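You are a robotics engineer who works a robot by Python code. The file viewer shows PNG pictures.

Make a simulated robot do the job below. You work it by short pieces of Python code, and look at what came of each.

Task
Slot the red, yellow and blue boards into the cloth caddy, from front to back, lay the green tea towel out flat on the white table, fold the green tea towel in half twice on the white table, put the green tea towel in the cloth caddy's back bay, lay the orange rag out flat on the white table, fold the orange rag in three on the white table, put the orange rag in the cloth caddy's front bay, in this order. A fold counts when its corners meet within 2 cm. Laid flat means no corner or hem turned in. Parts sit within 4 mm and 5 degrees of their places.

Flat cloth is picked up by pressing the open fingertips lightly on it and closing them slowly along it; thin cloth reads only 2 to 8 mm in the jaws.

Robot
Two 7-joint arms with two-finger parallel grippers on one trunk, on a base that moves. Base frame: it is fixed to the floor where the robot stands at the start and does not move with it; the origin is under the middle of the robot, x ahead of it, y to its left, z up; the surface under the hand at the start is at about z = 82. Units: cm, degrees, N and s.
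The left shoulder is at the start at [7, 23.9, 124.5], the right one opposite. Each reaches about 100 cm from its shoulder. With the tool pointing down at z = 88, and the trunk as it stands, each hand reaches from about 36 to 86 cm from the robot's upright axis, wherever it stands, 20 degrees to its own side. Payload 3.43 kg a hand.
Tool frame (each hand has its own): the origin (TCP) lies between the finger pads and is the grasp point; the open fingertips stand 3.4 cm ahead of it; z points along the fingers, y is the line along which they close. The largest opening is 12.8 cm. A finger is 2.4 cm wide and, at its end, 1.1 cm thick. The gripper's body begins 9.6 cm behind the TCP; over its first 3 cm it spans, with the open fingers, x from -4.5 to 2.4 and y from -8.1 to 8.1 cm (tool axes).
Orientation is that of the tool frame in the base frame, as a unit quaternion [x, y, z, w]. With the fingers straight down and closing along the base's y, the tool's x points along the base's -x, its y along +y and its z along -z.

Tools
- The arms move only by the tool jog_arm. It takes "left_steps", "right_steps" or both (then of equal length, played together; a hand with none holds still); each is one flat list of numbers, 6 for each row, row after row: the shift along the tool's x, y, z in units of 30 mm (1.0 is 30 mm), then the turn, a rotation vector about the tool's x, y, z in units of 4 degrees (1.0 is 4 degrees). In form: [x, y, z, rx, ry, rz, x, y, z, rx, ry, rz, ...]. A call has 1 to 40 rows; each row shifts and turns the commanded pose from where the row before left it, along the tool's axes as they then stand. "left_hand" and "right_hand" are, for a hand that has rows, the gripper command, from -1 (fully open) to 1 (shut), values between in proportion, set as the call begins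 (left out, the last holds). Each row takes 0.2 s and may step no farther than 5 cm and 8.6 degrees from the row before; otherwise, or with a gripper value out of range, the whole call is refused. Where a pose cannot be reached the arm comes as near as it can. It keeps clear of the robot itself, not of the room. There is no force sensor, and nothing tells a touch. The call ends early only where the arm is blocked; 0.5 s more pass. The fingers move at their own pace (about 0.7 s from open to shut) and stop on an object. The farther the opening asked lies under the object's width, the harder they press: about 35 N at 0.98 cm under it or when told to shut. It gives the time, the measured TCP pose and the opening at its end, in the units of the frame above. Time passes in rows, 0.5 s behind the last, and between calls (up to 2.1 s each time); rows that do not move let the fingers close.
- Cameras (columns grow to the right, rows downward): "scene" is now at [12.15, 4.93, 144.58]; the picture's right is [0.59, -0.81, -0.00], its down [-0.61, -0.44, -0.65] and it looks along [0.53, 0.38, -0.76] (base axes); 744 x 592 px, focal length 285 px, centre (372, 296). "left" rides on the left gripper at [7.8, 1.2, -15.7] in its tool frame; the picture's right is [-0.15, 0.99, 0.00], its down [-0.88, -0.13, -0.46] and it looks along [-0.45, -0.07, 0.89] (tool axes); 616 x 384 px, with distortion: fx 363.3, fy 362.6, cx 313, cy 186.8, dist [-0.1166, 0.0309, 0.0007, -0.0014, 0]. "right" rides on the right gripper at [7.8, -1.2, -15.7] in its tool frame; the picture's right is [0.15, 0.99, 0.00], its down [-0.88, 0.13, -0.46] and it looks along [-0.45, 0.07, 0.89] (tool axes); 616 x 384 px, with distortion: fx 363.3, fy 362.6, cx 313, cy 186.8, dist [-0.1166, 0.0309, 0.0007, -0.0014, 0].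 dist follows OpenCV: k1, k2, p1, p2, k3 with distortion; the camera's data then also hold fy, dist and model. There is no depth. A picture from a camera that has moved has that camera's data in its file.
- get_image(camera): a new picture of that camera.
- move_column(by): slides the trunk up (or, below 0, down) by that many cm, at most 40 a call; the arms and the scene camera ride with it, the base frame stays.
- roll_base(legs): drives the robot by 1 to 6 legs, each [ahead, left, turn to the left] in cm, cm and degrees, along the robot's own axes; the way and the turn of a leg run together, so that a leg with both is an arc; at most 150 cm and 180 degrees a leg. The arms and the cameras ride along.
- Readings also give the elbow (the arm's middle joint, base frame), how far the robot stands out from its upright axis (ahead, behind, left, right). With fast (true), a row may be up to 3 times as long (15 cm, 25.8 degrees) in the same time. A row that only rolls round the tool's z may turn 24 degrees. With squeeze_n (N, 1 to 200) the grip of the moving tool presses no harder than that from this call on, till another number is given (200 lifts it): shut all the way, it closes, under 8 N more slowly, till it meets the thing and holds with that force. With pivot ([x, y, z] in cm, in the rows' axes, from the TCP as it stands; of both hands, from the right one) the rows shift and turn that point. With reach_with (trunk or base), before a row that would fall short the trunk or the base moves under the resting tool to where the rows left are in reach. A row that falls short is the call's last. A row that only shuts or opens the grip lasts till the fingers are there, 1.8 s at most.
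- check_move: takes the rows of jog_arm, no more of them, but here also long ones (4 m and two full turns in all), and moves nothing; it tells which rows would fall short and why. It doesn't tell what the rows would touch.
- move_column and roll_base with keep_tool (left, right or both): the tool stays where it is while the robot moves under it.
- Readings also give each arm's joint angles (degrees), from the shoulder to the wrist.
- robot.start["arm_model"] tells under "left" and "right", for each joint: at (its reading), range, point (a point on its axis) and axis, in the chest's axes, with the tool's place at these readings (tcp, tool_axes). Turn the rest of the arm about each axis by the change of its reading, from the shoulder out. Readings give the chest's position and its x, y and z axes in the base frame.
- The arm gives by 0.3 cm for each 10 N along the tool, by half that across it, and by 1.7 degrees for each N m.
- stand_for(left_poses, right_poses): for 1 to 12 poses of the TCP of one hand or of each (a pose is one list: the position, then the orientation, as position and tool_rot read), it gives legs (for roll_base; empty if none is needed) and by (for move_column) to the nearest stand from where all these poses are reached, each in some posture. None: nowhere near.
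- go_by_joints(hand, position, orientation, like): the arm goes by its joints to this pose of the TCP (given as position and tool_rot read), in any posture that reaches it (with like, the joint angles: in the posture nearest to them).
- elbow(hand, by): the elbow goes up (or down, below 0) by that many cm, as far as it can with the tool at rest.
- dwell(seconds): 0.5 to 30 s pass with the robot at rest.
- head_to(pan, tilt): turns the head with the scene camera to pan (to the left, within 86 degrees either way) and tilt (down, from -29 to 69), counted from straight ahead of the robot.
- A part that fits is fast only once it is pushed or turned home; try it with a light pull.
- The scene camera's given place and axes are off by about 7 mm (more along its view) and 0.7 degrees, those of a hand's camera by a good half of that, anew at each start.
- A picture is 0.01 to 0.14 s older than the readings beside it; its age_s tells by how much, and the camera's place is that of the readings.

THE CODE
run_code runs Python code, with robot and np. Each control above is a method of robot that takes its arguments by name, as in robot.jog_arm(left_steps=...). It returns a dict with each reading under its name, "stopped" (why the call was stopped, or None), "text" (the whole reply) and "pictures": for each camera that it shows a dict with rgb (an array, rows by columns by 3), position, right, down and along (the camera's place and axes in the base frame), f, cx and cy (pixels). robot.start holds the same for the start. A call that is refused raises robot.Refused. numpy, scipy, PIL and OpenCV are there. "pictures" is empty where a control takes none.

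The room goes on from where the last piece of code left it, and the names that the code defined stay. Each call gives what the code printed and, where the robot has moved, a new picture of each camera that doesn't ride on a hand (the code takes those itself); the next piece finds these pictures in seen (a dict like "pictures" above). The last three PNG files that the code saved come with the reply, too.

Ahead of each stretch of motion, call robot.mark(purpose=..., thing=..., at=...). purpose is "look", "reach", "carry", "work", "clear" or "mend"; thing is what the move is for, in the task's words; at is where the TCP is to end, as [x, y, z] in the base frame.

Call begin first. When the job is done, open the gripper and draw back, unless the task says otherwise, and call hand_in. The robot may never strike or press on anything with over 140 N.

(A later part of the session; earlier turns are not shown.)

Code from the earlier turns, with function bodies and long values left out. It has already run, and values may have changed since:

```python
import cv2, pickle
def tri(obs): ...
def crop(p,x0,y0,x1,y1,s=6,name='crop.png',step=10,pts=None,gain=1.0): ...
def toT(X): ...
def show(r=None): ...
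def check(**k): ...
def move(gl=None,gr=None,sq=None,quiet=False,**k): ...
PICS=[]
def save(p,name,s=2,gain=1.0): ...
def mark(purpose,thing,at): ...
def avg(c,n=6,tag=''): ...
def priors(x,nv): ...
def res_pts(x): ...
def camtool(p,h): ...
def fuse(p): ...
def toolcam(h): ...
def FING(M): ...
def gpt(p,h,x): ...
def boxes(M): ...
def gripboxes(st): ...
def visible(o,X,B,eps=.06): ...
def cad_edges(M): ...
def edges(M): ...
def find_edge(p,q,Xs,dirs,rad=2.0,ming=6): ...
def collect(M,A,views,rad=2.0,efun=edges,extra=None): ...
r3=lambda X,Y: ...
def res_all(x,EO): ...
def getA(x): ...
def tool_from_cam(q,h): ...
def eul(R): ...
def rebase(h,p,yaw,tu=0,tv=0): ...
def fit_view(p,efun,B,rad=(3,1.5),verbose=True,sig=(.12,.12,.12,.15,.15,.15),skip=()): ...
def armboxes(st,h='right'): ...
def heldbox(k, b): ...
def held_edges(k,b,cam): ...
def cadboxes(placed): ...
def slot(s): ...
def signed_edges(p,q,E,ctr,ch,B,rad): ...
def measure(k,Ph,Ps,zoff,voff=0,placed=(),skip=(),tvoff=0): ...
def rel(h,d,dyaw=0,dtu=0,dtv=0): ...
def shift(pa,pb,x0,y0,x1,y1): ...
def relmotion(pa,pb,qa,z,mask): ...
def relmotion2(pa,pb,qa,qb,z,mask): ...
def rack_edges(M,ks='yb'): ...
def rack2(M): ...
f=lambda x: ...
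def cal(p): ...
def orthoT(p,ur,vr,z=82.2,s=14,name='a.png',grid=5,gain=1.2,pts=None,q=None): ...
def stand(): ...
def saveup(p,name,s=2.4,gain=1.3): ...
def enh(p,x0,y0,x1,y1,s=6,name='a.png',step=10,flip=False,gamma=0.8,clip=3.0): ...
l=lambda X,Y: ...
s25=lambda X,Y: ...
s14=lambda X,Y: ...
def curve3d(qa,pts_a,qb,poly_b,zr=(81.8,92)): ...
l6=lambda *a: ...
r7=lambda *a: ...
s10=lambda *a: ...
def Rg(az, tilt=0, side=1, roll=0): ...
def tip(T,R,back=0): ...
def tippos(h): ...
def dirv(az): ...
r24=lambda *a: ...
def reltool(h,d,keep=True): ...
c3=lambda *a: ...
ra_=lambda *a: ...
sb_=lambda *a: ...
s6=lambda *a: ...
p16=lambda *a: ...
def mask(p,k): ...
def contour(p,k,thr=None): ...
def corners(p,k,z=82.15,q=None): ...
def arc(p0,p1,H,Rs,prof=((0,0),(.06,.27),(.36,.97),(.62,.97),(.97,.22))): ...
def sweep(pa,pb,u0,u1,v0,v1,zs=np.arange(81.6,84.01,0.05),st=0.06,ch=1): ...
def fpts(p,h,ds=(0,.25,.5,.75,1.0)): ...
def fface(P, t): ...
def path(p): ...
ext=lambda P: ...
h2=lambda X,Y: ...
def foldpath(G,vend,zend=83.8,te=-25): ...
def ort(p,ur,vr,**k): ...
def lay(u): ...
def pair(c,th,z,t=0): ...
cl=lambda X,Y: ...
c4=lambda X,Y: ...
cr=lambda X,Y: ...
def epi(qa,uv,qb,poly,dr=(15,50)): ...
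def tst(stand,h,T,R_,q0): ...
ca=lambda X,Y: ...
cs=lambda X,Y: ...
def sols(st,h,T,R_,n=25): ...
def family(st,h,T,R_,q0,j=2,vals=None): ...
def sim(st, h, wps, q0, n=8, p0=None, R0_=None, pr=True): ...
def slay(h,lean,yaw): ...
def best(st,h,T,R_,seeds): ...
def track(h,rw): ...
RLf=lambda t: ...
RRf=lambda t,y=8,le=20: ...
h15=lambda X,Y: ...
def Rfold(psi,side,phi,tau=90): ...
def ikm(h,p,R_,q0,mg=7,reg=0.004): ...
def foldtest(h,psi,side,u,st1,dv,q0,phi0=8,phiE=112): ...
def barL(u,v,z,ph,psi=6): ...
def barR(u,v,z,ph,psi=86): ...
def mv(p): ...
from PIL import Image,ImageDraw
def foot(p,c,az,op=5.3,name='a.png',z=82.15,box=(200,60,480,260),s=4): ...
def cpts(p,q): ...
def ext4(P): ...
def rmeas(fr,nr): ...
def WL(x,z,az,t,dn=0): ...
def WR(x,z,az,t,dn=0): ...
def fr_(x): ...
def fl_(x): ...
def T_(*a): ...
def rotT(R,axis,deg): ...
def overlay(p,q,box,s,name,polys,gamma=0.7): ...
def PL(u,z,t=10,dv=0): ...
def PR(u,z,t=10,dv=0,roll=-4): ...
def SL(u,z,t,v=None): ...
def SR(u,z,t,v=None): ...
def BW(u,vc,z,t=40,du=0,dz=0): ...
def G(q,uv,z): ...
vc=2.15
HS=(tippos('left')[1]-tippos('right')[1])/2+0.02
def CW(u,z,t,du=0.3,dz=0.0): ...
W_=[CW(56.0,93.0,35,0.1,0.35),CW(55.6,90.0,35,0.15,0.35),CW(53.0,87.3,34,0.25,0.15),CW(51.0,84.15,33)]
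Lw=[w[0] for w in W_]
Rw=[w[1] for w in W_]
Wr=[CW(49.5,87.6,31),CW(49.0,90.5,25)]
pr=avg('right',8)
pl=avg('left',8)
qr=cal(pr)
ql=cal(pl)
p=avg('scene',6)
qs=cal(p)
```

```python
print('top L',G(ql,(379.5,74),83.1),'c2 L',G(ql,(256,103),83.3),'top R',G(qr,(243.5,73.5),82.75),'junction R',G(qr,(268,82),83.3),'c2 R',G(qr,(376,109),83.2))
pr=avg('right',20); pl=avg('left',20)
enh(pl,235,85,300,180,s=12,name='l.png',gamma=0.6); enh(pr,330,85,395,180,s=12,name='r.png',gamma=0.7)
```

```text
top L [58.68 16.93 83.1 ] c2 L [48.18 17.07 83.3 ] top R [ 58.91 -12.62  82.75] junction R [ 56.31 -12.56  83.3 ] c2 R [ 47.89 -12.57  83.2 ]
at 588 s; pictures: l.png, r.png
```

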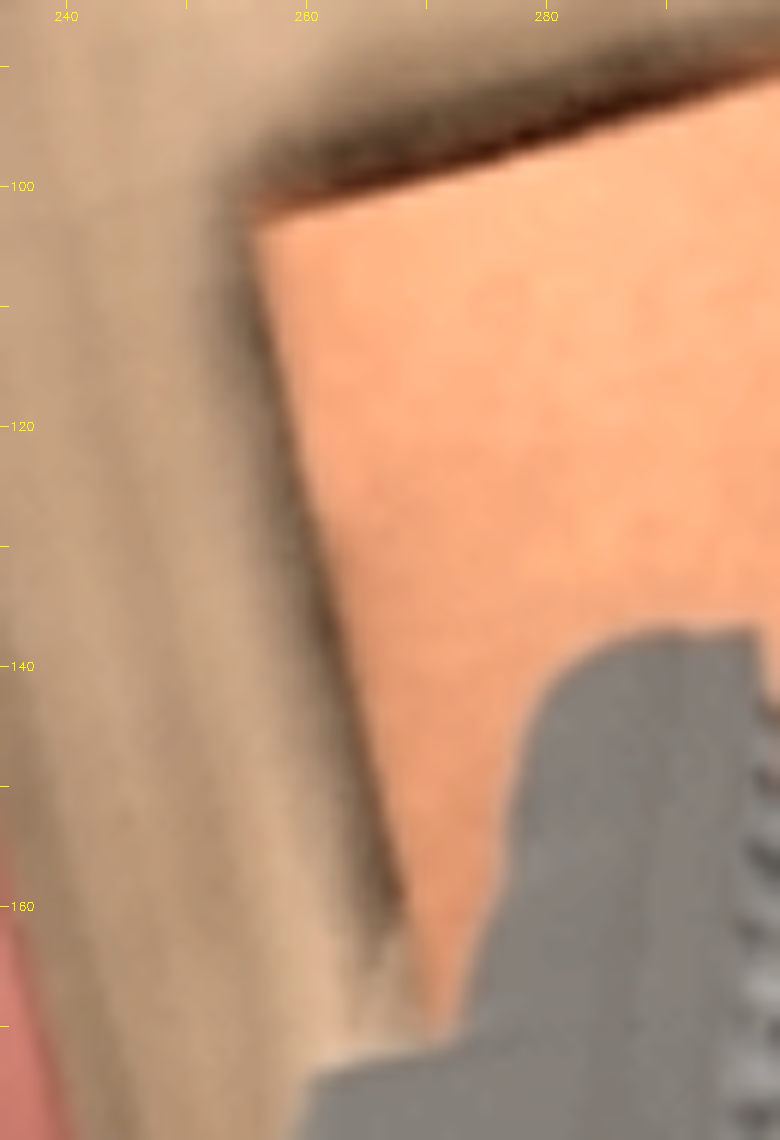

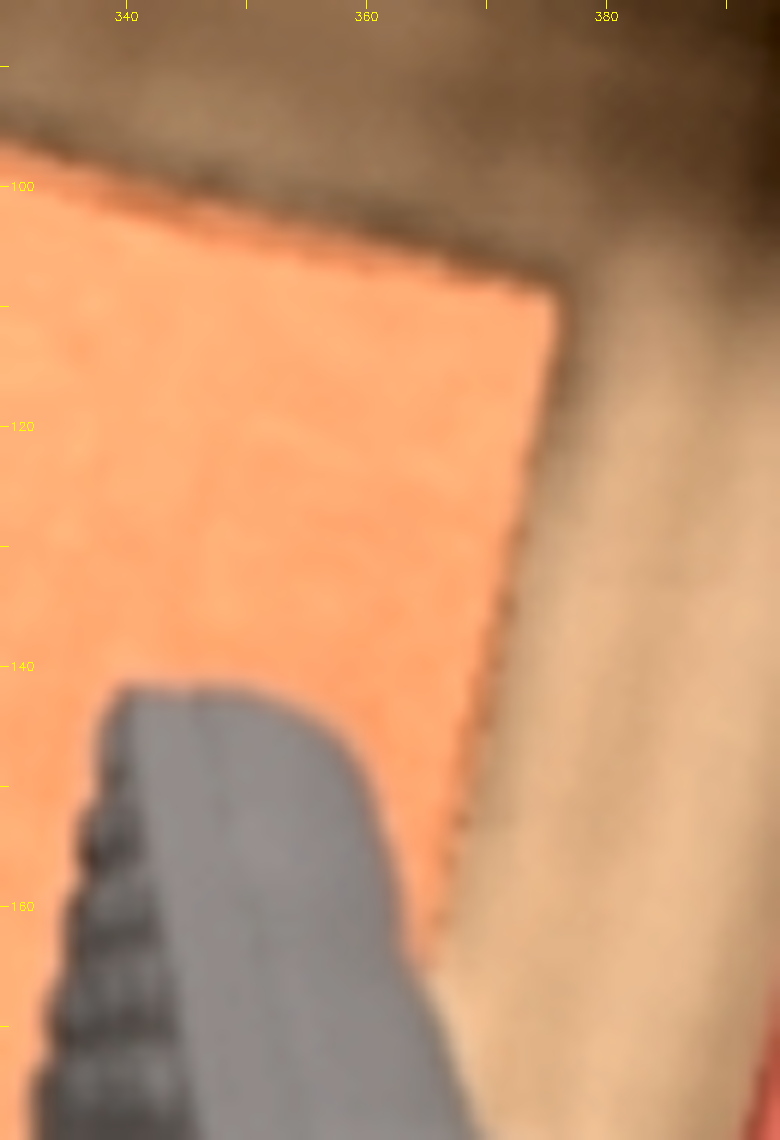

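```python
print('R cam: yellow foot',G(qr,(228.5,73),82.6),G(qr,(223,200),82.6),'red top inner',G(qr,(421,70),85.9),G(qr,(389,190),85.9))
print('L cam: yellow foot',G(ql,(395.5,74),82.6),G(ql,(401.5,200),82.6),'red top inner',G(ql,(210.5,60),85.9),G(ql,(245,200),85.9))
prev=[x for x in PICS if x['cam']=='right'][-4:]; print([np.round(toT(x['position']),1) for x in prev])
prevl=[x for x in PICS if x['cam']=='left'][-4:]; print([np.round(toT(x['position']),1) for x in prevl])
qr0=cal(prev[1]); ql0=cal(prevl[1])
x,r=tri([(qr0,(226,87)),(qr,(243.5,73.5))]); print('top R',toT(x).round(2),r, G(qr0,(226,87),82.75))
x,r=tri([(ql0,(394.5,89.5)),(ql,(379.5,74))]); print('top L',toT(x).round(2),r,G(ql0,(394.5,89.5),83.0))
for uv in ((330,277.3),(360,277),(390,277),(307,305.5),(330,306),(400,305.5)): print(G(qs,uv,82.9))
enh(pr,230,55,330,110,s=12,name='r.png',gamma=0.9); enh(pl,300,55,400,110,s=12,name='l.png',gamma=0.9); enh(prev[1],215,70,330,135,s=11,name='r0.png',gamma=0.9)
```

```text
R cam: yellow foot [ 60.46 -12.35  82.6 ] [60.52 -0.4  82.6 ] red top inner [ 45.26 -16.01  85.9 ] [45.29 -8.42 85.9 ]
L cam: yellow foot [60.62 16.51 82.6 ] [60.6   4.25 82.6 ] red top inner [45.41 20.76 85.9 ] [45.32 11.45 85.9 ]
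[array([ 42.5, -18.7, 114.6]), array([ 41.1, -18.6, 100.8]), array([ 41.9, -18.8, 108. ]), array([ 41.8, -18.8, 108.1])]
[array([ 43.6,  22.7, 113.9]), array([ 41.9,  22.8, 100.8]), array([ 42.3,  22.7, 108.3]), array([ 42.3,  22.7, 108.2])]
top R [ 59.04 -12.61  82.57] [0.03, 0.03] [ 58.86 -12.7   82.75]
top L [59.17 16.73 82.37] [0.03, 0.03] [58.54 16.91 83.  ]
[59.38 10.66 82.9 ]
[59.38  1.1  82.9 ]
[59.26 -8.5  82.9 ]
[48.45 16.69 82.9 ]
[48.17  9.89 82.9 ]
[ 48.07 -10.82  82.9 ]
at 588 s; pictures: r.png, l.png, r0.png
```

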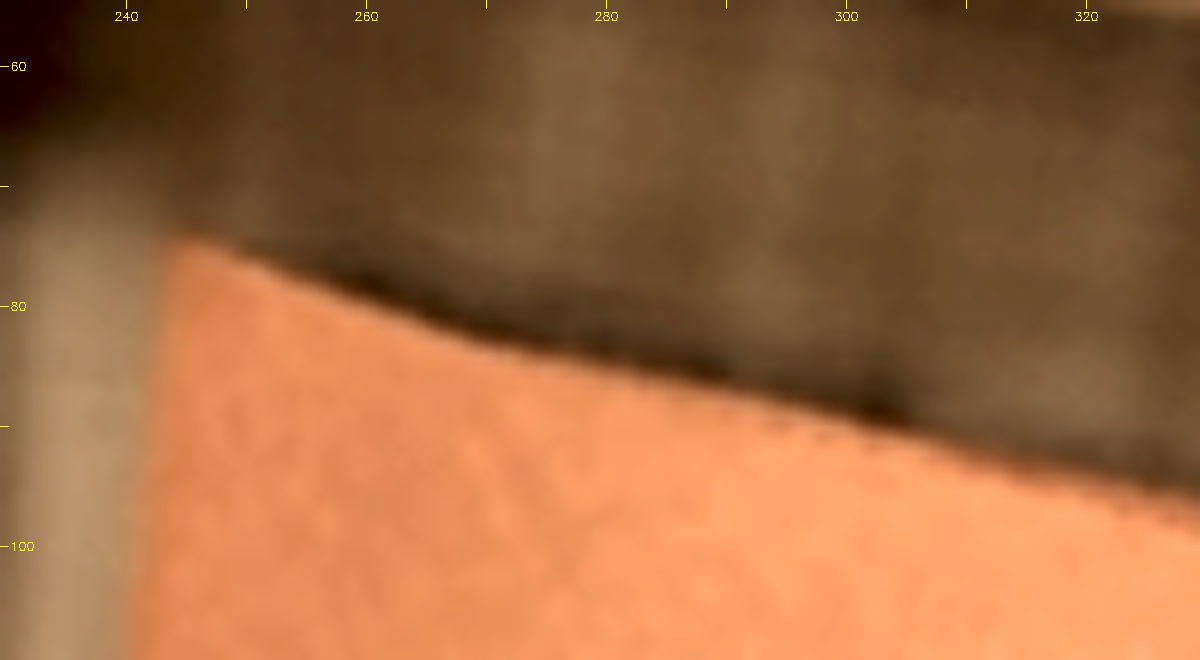

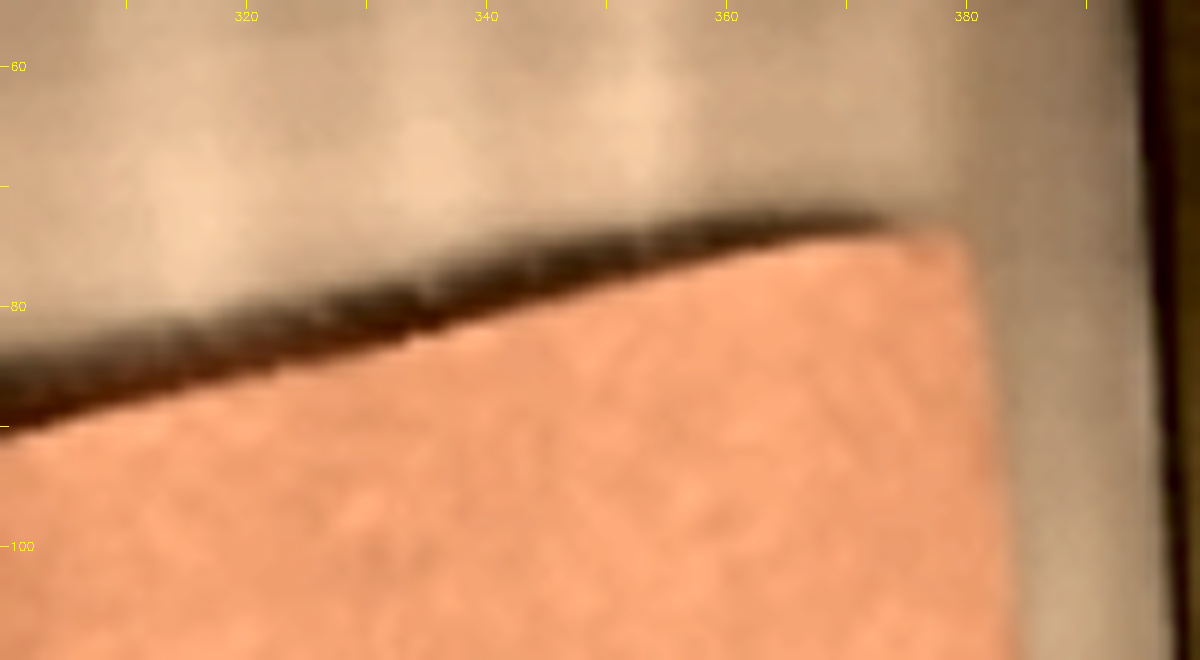

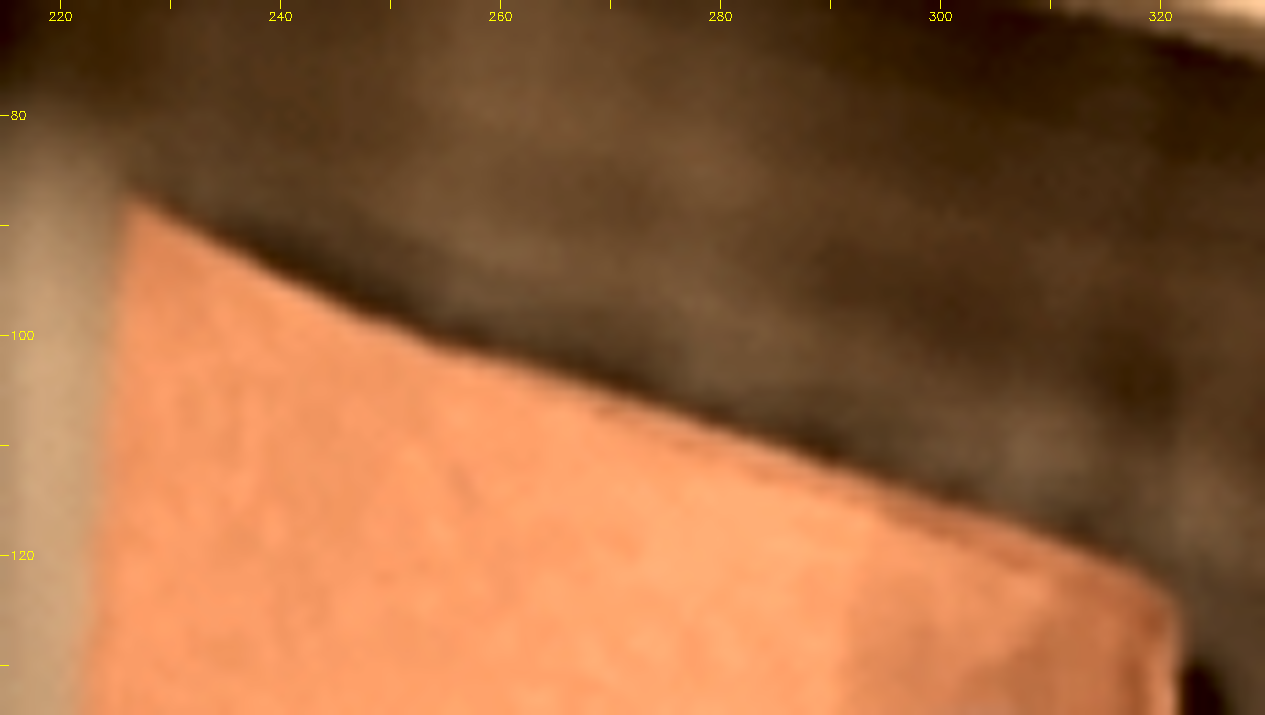

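```python
show()
ps=avg('scene',4); pl=avg('left',4); pr=avg('right',4)
save(pl,'l.png',2,1.0); save(pr,'r.png',2,1.0); save(ps,'s.png',2,1.0)
import inspect
```

```text
left T [47.92 15.03 93.66] yaw,tu,tv [-90.08   0.08 -25.  ] grip 1.99 q [68.3, 38.7, -88.2, 114.7, 44.8, -81.3, -10.3] elb [ 26.81  46.79 118.22]
right T [ 47.48 -10.97  93.33] yaw,tu,tv [ 89.87   0.32 -24.95] grip 1.95 q [59.1, 29.1, -76.5, 112.1, 39.7, -91.2, -14.2] elb [ 27.22 -43.55 112.12]
t 587.7 base T [-13.74  -0.69] -0.5 chest [-13.11  -0.9  131.44] stopped None
at 588 s; pictures: l.png, r.png, s.png
```

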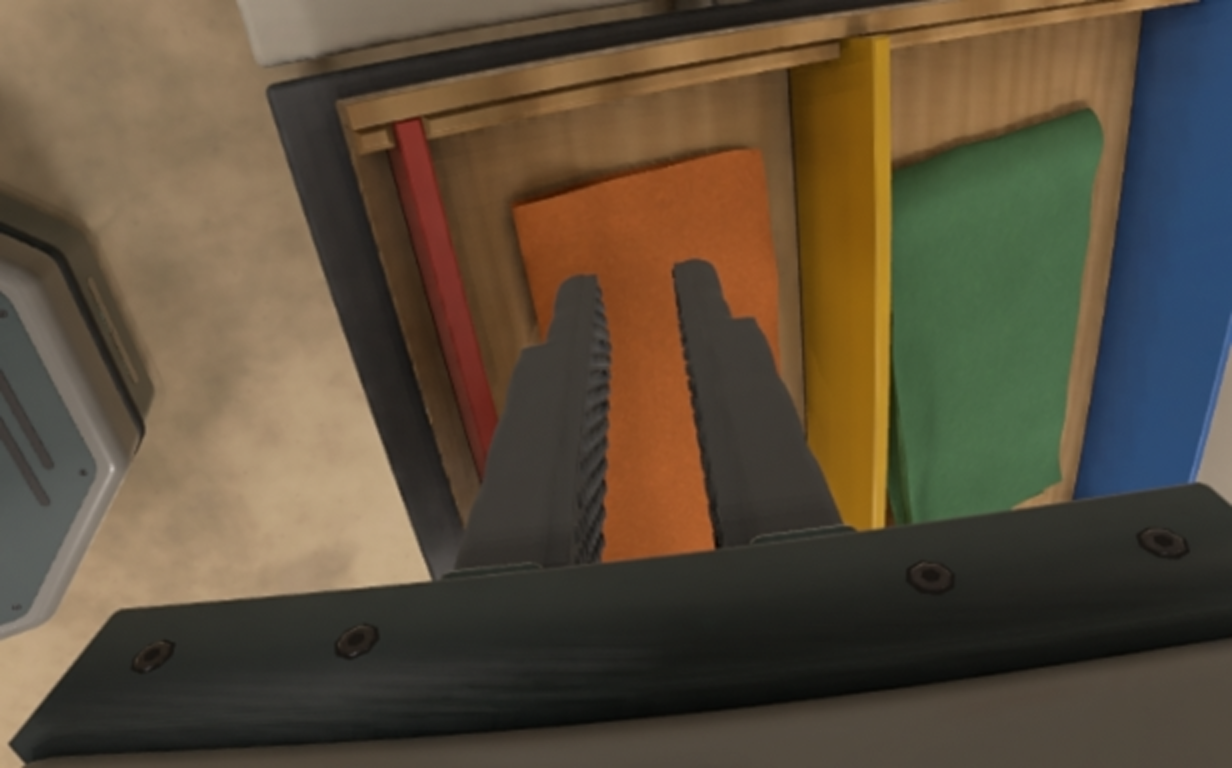

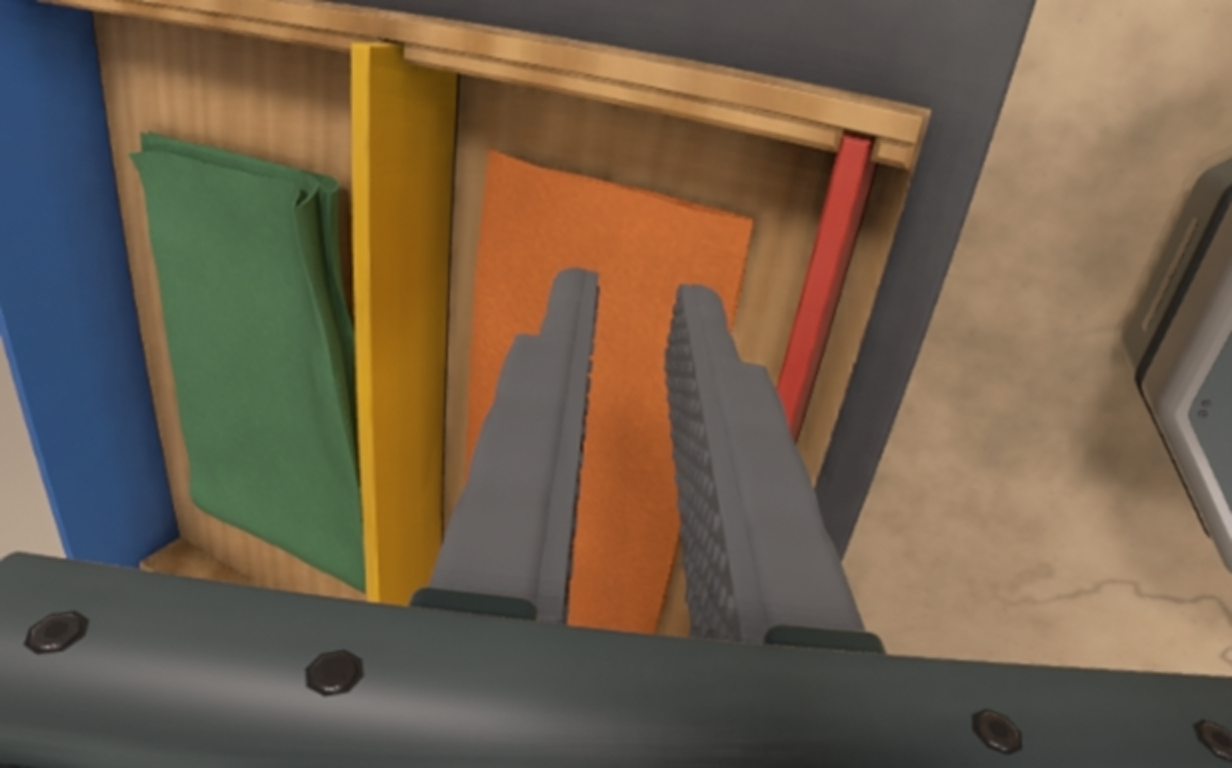

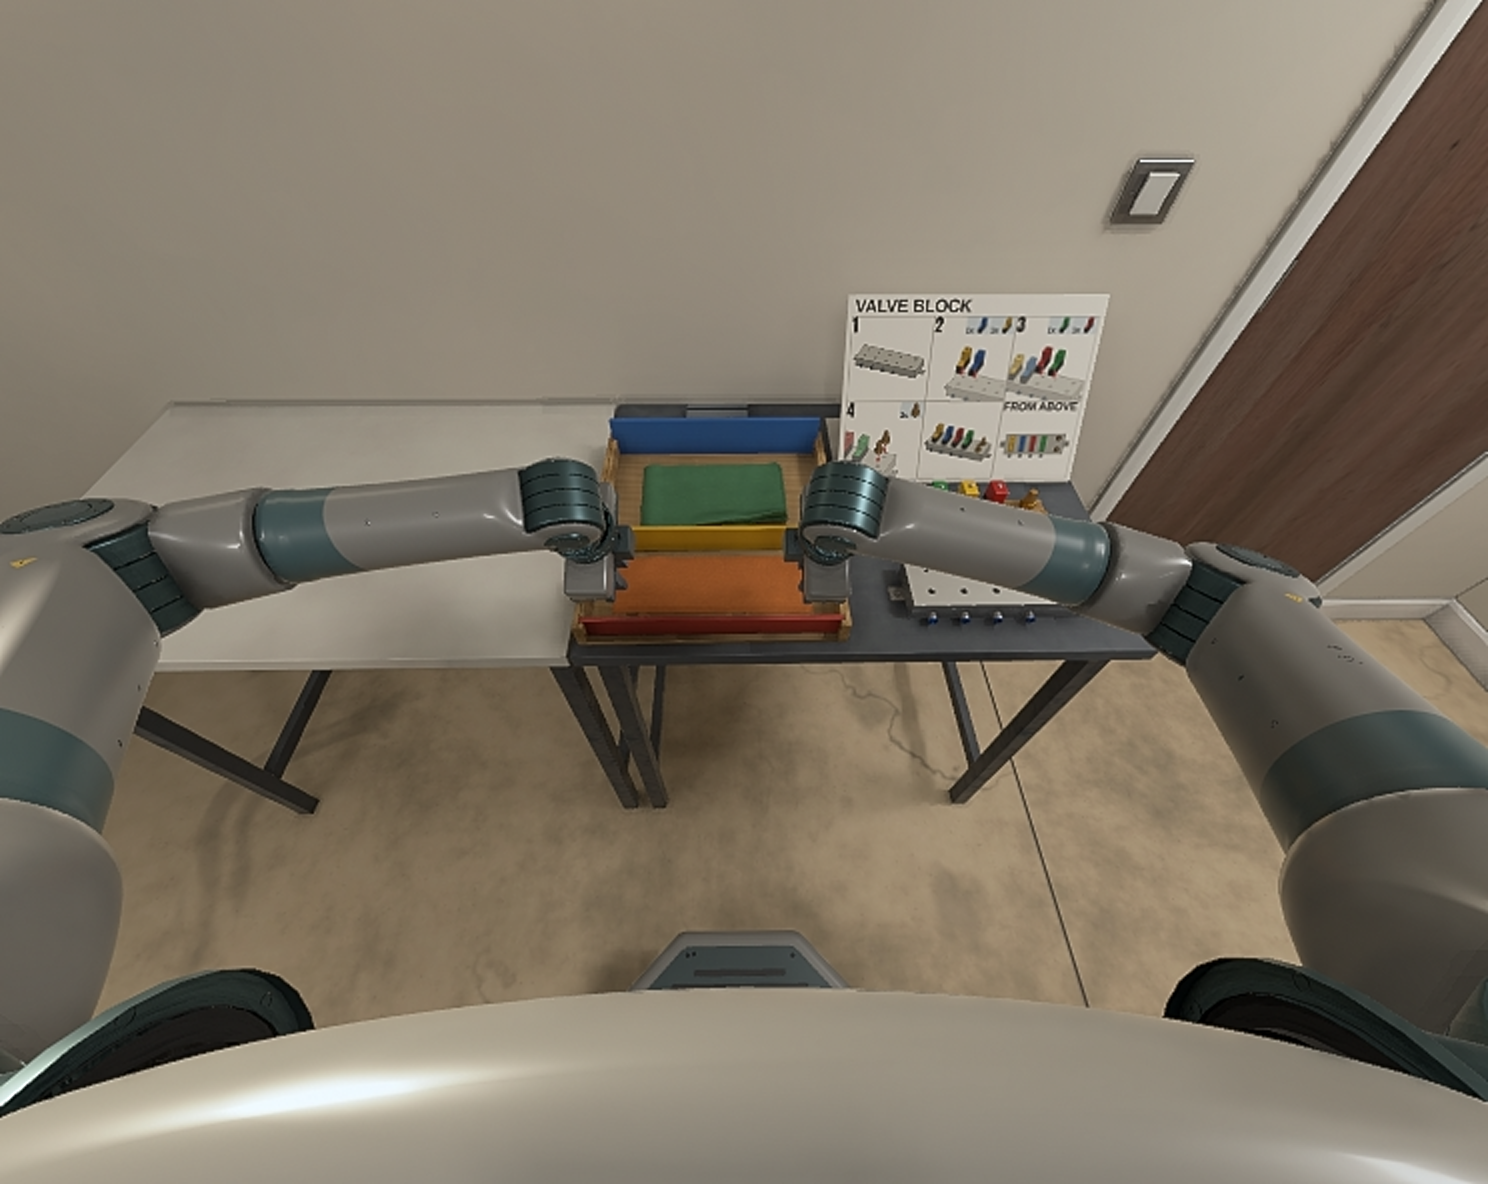

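```python
pl=avg('left',10); pr=avg('right',10)
enh(pr,235,60,390,125,s=9,name='a.png'); enh(pl,245,60,400,125,s=9,name='b.png')
ql=cal(pl); qr=cal(pr)
print(toT(np.array(qr['position'])),toT(np.array(ql['position'])))
for uv in [(245,75.5),(280,84),(300,90),(376,109)]: print(uv,G(qr,uv,82.9))
for uv in [(257,103.5),(380,75)]: print(uv,G(ql,uv,82.9))
```

```text
[ 42.39 -18.54 106.92] [ 41.88  22.65 108.06]
(245, 75.5) [ 58.66 -12.54  82.9 ]
(280, 84) [ 55.5  -12.53  82.9 ]
(300, 90) [ 53.8  -12.46  82.9 ]
(376, 109) [ 47.96 -12.49  82.9 ]
(257, 103.5) [48.35 16.93 82.9 ]
(380, 75) [58.86 16.8  82.9 ]
at 588 s; pictures: a.png, b.png
```

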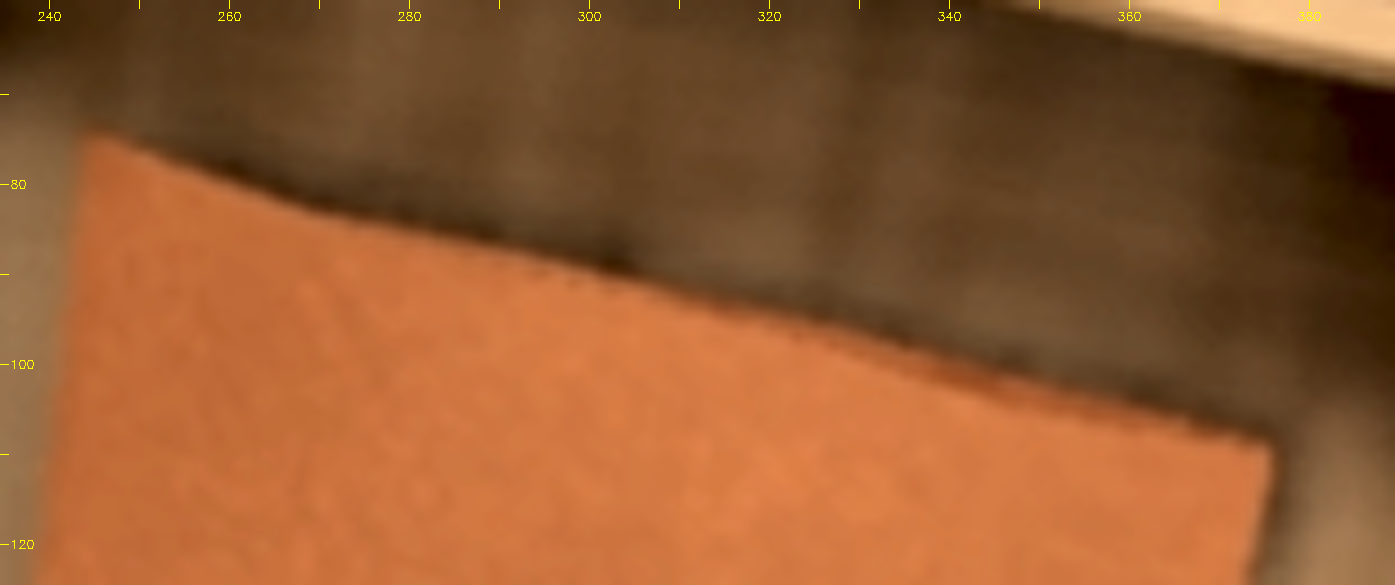

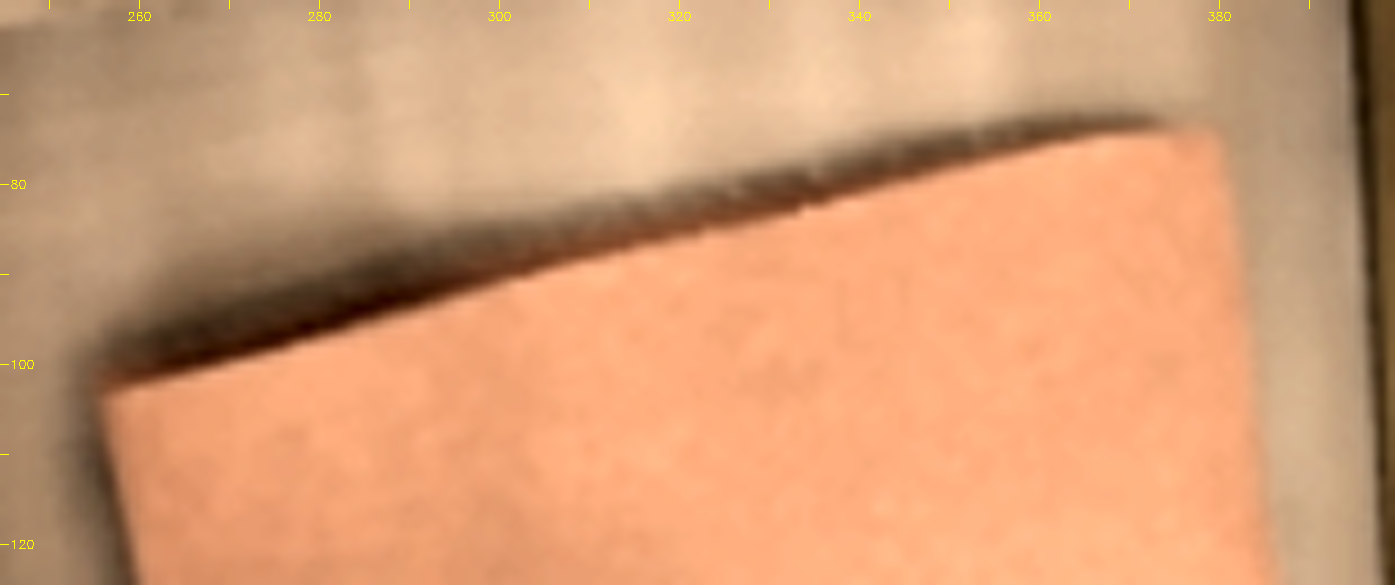

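```python
print('rail inner top edge right',G(qr,(245,41),86.1),G(qr,(380,64),86.1),' left',G(ql,(300,48),86.1))
WL=[tip([54.5,17.3,89.8],Rg(0,3,1,-18))]; WR=[tip([54.5,-13.2,89.8],Rg(0,3,-1,18))]
c=check(L=WL,R=WR,v=10)
```

```text
rail inner top edge right [ 56.67 -15.57  86.1 ] [ 47.55 -15.86  86.1 ]  left [50.96 20.39 86.1 ]
6 rows: every row is in reach
at 588 s; pictures: scene
```

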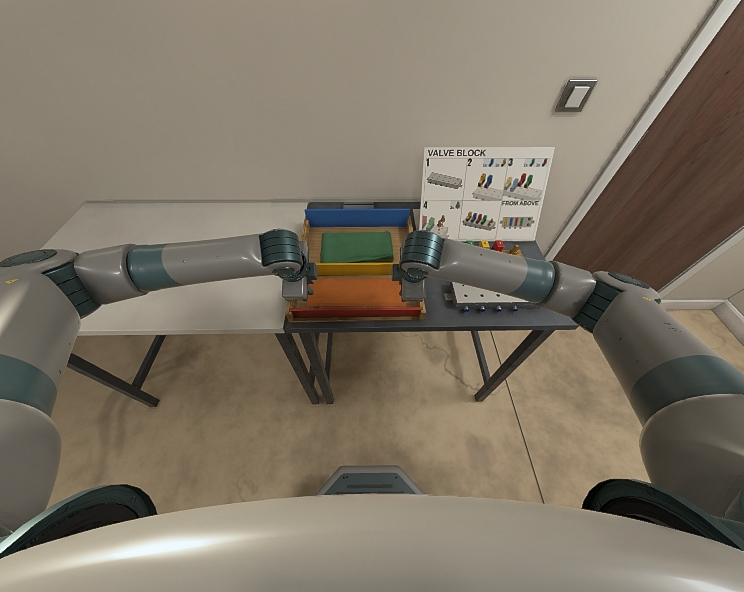

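```python
mark('look','orange rag',[54.5,-13.2,93])
move(L=WL,R=WR,v=10)
pl2=avg('left',10); pr2=avg('right',10); ql2=cal(pl2); qr2=cal(pr2)
save(pl2,'l.png',2,1.0); save(pr2,'r.png',2,1.0)
```

```text
left T [54.29 18.41 92.88] yaw,tu,tv [-89.9  -17.87  -2.77] grip 1.99 q [68.8, 39.1, -79.4, 84.7, 84.9, -70.8, -47.3] elb [ 26.85  47.21 119.17]
right T [ 54.23 -14.07  92.93] yaw,tu,tv [89.95 18.05 -2.87] grip 1.95 q [60.9, 29.9, -65.4, 84.0, 74.4, -80.4, -44.0] elb [ 27.56 -43.94 113.79]
t 589.7 base T [-13.74  -0.69] -0.5 chest [-13.02  -0.82 131.35] stopped None
at 590 s; pictures: scene, l.png, r.png
```

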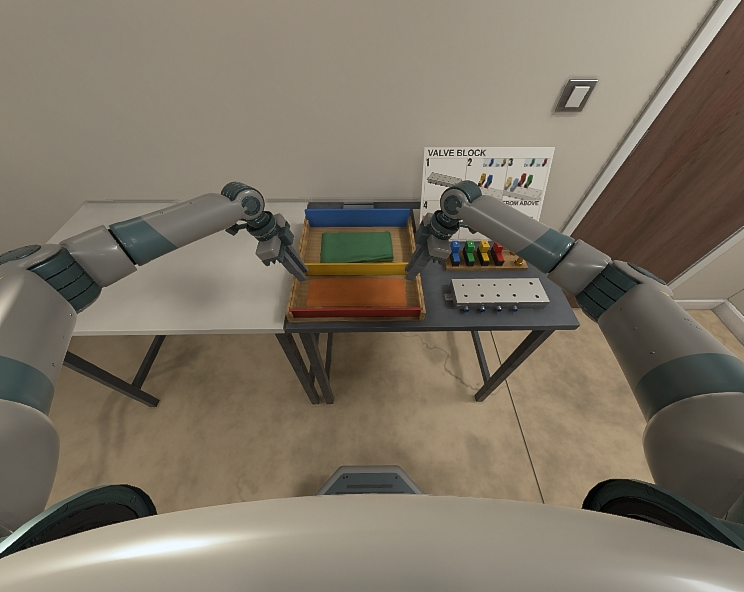

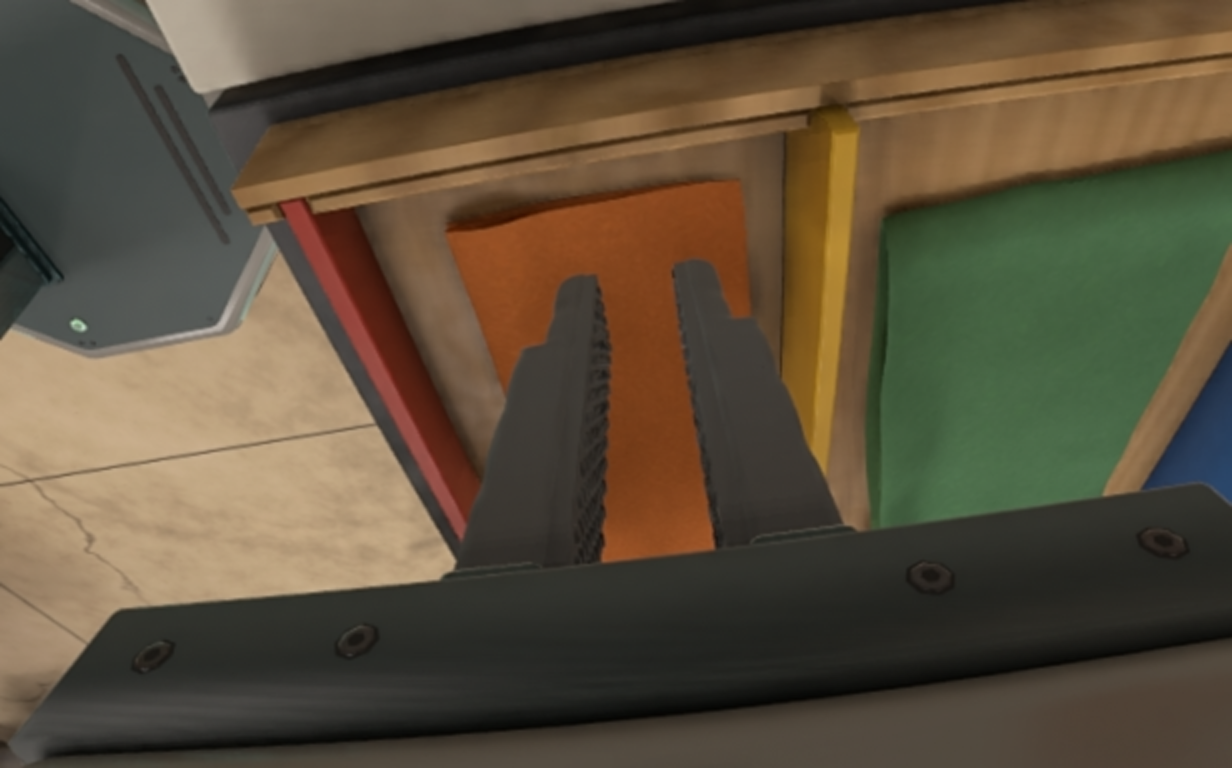

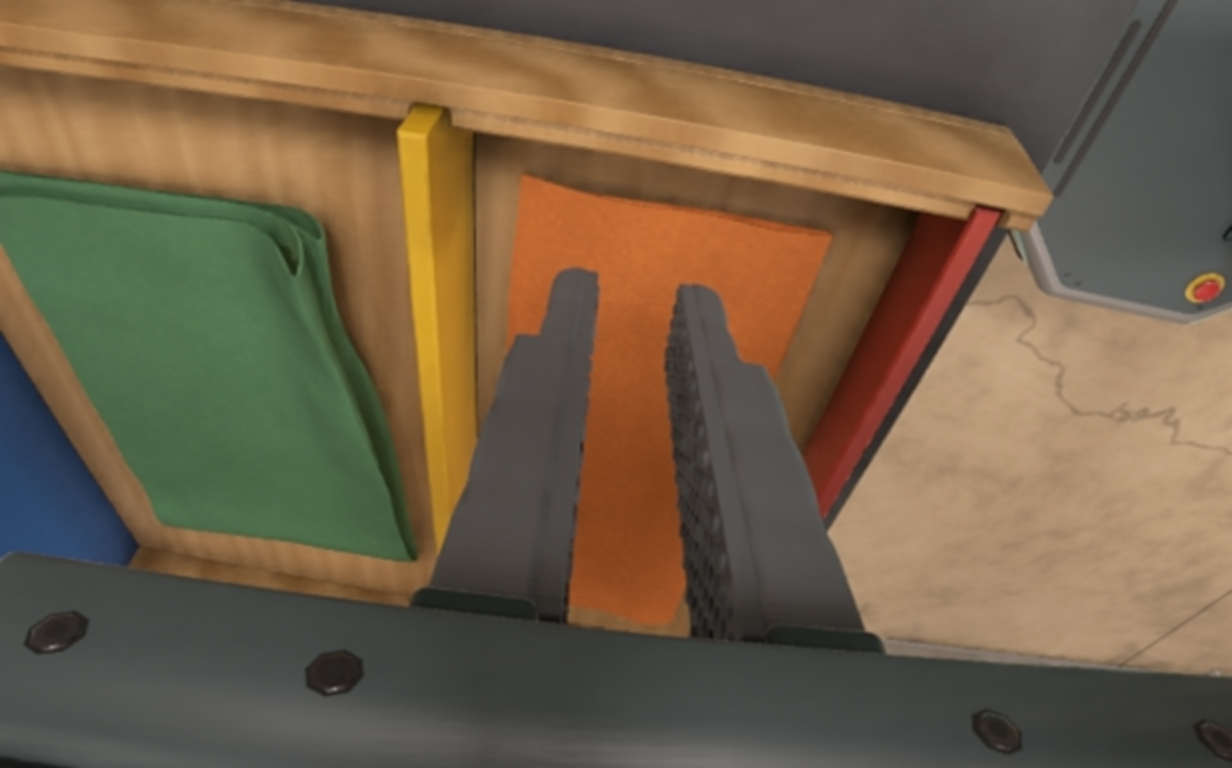

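```python
enh(pr2,250,72,425,135,s=8,name='a.png'); enh(pl2,212,72,387,135,s=8,name='b.png')
def edge(p,x0,x1,y0,y1):
    lab=cv2.cvtColor(p['rgb'],cv2.COLOR_RGB2LAB).astype(float); out=[]
    R=p['rgb'][...,0].astype(float)
    for x in range(x0,x1):
        col=R[y0:y1,x]; g=np.diff(col); k=np.argmax(g)
        a,b,c=g[max(k-1,0)],g[k],g[min(k+1,len(g)-1)]; d=0.5*(a-c)/(a-2*b+c+1e-9)
        out.append((x,y0+k+0.5+d))
    return np.array(out)
print(toT(np.array(qr2['position'])),toT(np.array(ql2['position'])))
for nm,a,b in [('R top corner',(qr,(244,74.5)),(qr2,(261.5,87))),('R near',(qr,(376.3,109)),(qr2,(415.5,117.5))),('L top corner',(ql,(380,74)),(ql2,(369.5,90.5))),('L near',(ql,(256,103.5)),(ql2,(223.5,115.5)))]:
    P,r=tri([a,b]); print(nm,toT(P).round(2),r)
```

```text
[ 54.82 -25.67 104.49] [ 54.39  30.46 105.39]
R top corner [ 58.67 -12.63  83.  ] [0.02, 0.02]
R near [ 47.92 -12.51  83.14] [0.06, 0.06]
L top corner [58.73 16.91 83.14] [0.03, 0.03]
L near [48.25 16.96 83.15] [0.06, 0.06]
at 590 s; pictures: a.png, b.png
```

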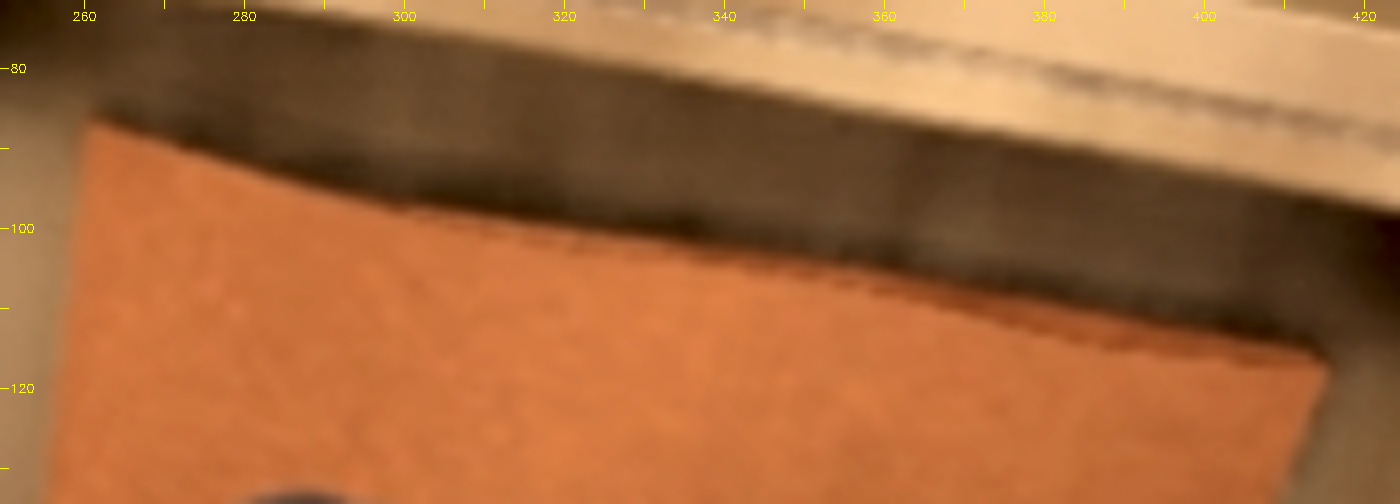

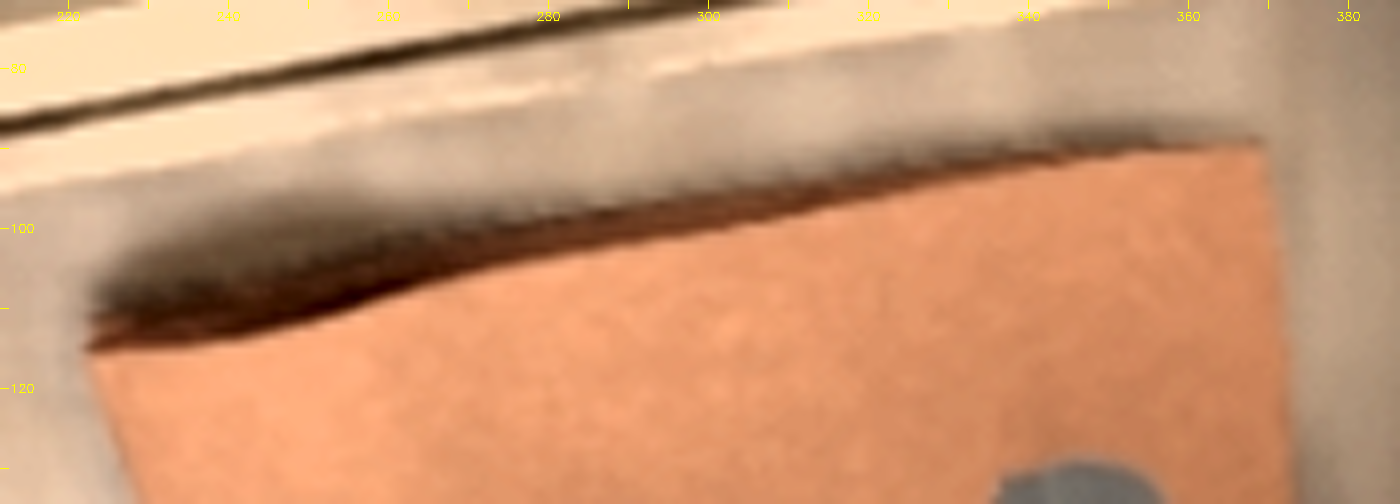

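```python
g=dict(globals())
names=list(g.keys())
print(len(names))
out=[]
for k in names:
    v=g[k]
    if isinstance(v,(int,float,np.floating)) : out.append(f'{k}={float(v):.2f}')
print(' '.join(out))
print([k for k in names if isinstance(g[k],dict) and 'rgb' in g[k]])
import os,glob
print(sorted(glob.glob('*'))[:100])
```

```text
732
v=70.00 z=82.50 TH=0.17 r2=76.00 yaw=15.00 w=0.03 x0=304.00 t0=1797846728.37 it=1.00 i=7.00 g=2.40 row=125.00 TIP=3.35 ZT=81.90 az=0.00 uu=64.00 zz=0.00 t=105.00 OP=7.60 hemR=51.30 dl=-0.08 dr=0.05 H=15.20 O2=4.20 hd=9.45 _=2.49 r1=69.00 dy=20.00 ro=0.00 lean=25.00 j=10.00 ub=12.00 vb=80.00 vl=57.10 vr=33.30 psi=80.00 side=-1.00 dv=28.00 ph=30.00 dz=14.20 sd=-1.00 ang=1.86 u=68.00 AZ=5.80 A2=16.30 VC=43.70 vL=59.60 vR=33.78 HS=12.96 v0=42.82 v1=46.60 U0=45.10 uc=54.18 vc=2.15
['p', 'S0', 'L0', 'R0', 'q', 'S1', 'S2', 'S3', 'ps', 'R', 'R4', 'R5', 'R6', 'S6', 'qs', 'qh', 'R7', 'S7', 'R8', 'S8', 'R9', 'S9', 'q8', 'q7', 'q6', 'R10', 'S10', 'R11', 'S11', 'R12', 'S12', 'q12', 'R13', 'S13', 'R14', 'S14', 'q14', 'R15', 'q15', 'R16', 'S16', 'R17', 'S17', 'R18', 'S18', 'R19', 'S19', 'q19', 'R20', 'S20', 'q20', 'R21', 'S21', 'q21', 'q_', 'Rb', 'pr', 'R22', 'S22', 'q22', 'R23', 'S23', 'S24', 'S25', 'L25', 'R25', 'ql', 'L26', 'S26', 'q26', 'q25', 'q14s', 'q24', 'R27', 'L27', 'S27', 'q27', 'R28', 'q28', 'R29', 'R30', 'R31', 'L31', 'R32', 'L32', 'S32', 'qL', 'qS', 'L33', 'L34', 'L35', 'S35', 'L36', 'L37', 'L38', 'R38', 'S38', 'qR', 'R38b', 'R39', 'S39', 'R40', 'S40', 'L40', 'R41', 'S41', 'R42', 'R43', 'S43', 'S44', 'R44', 'L44', 'R45', 'L45', 'S45', 'R46', 'L46', 'S46', 'R47', 'L47', 'S47', 'R48', 'L48', 'S48', 'R49', 'L49', 'S49', 'L50', 'R50', 'L51', 'R51', 'S51', 'pl', 'R52', 'L52', 'S52', 'L53', 'R53', 'S53', 'L54', 'R54', 'S54', 'L55', 'R55', 'S55',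 'qa', 'qb', 'L56', 'R56', 'S56', 'L57', 'R57', 'L58', 'R58', 'S58', 'L59', 'R59', 'S59', 'L60', 'R60', 'S60', 'L61', 'R61', 'S61', 'L62', 'R62', 'L63', 'R63', 'S63', 'L64', 'R64', 'S64', 'L65', 'R65', 'S65', 'L66', 'R66', 'L67', 'R67', 'L68', 'R68', 'S68', 'L69', 'R69', 'S69', 'R70', 'R71', 'R72', 'S72', 'R73', 'S73', 'R74', 'R75', 'S75', 'R76', 'S76', 'R77', 'S77', 'L77', 'R78', 'S78', 'R79', 'S79', 'R80', 'S80', 'L81', 'R81', 'S81', 'L82', 'R82', 'S82', 'L83', 'R83', 'S83', 'L84', 'R84', 'S84', 'L85', 'R85', 'S85', 'qS4', 'qL4', 'L86', 'R86', 'S86', 'R87', 'L87', 'L88', 'R88', 'S88', 'L89', 'R89', 'S89', 'L90', 'R90', 'S90', 'R91', 'S91', 'L91', 'R92', 'S92', 'L92', 'R93', 'S93', 'S', 'L', 'Rp', 'Lp', 'qr', 'Lf1', 'Sf1', 'qo', 'qf', 'La', 'Sa', 'Lb', 'Ra', 'qc', 'qd', 'ps0', 'qr0', 'ql0', 'pl2', 'pr2', 'ql2', 'qr2']
['a.png', 'b.png', 'c.png', 'l.png', 'l0.png', 'l2.png', 'left.png', 'now.json', 'o.png', 'pics', 'printed.txt', 'r.png', 'r0.png', 'right.png', 's.png', 's0.png', 's2.png', 'scene.png', 't.png']
at 590 s; pictures: none, as the robot has not moved
```

```python
nm=['S72','S75','S77','S79','S80','S81','S82','S83','S84','S85','S86','S88','S89','S90','S91','S92','S93','Sf1','Sa','ps0']
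ims=[]
for k in nm:
    im=globals()[k]['rgb'][120:420,170:570].copy(); cv2.putText(im,k,(5,20),0,.7,(255,255,0),2); ims.append(im)
M=np.vstack([np.hstack(ims[i:i+4]) for i in range(0,20,4)]); Image.fromarray(M).save('a.png')
```

```text
at 590 s; pictures: a.png
```

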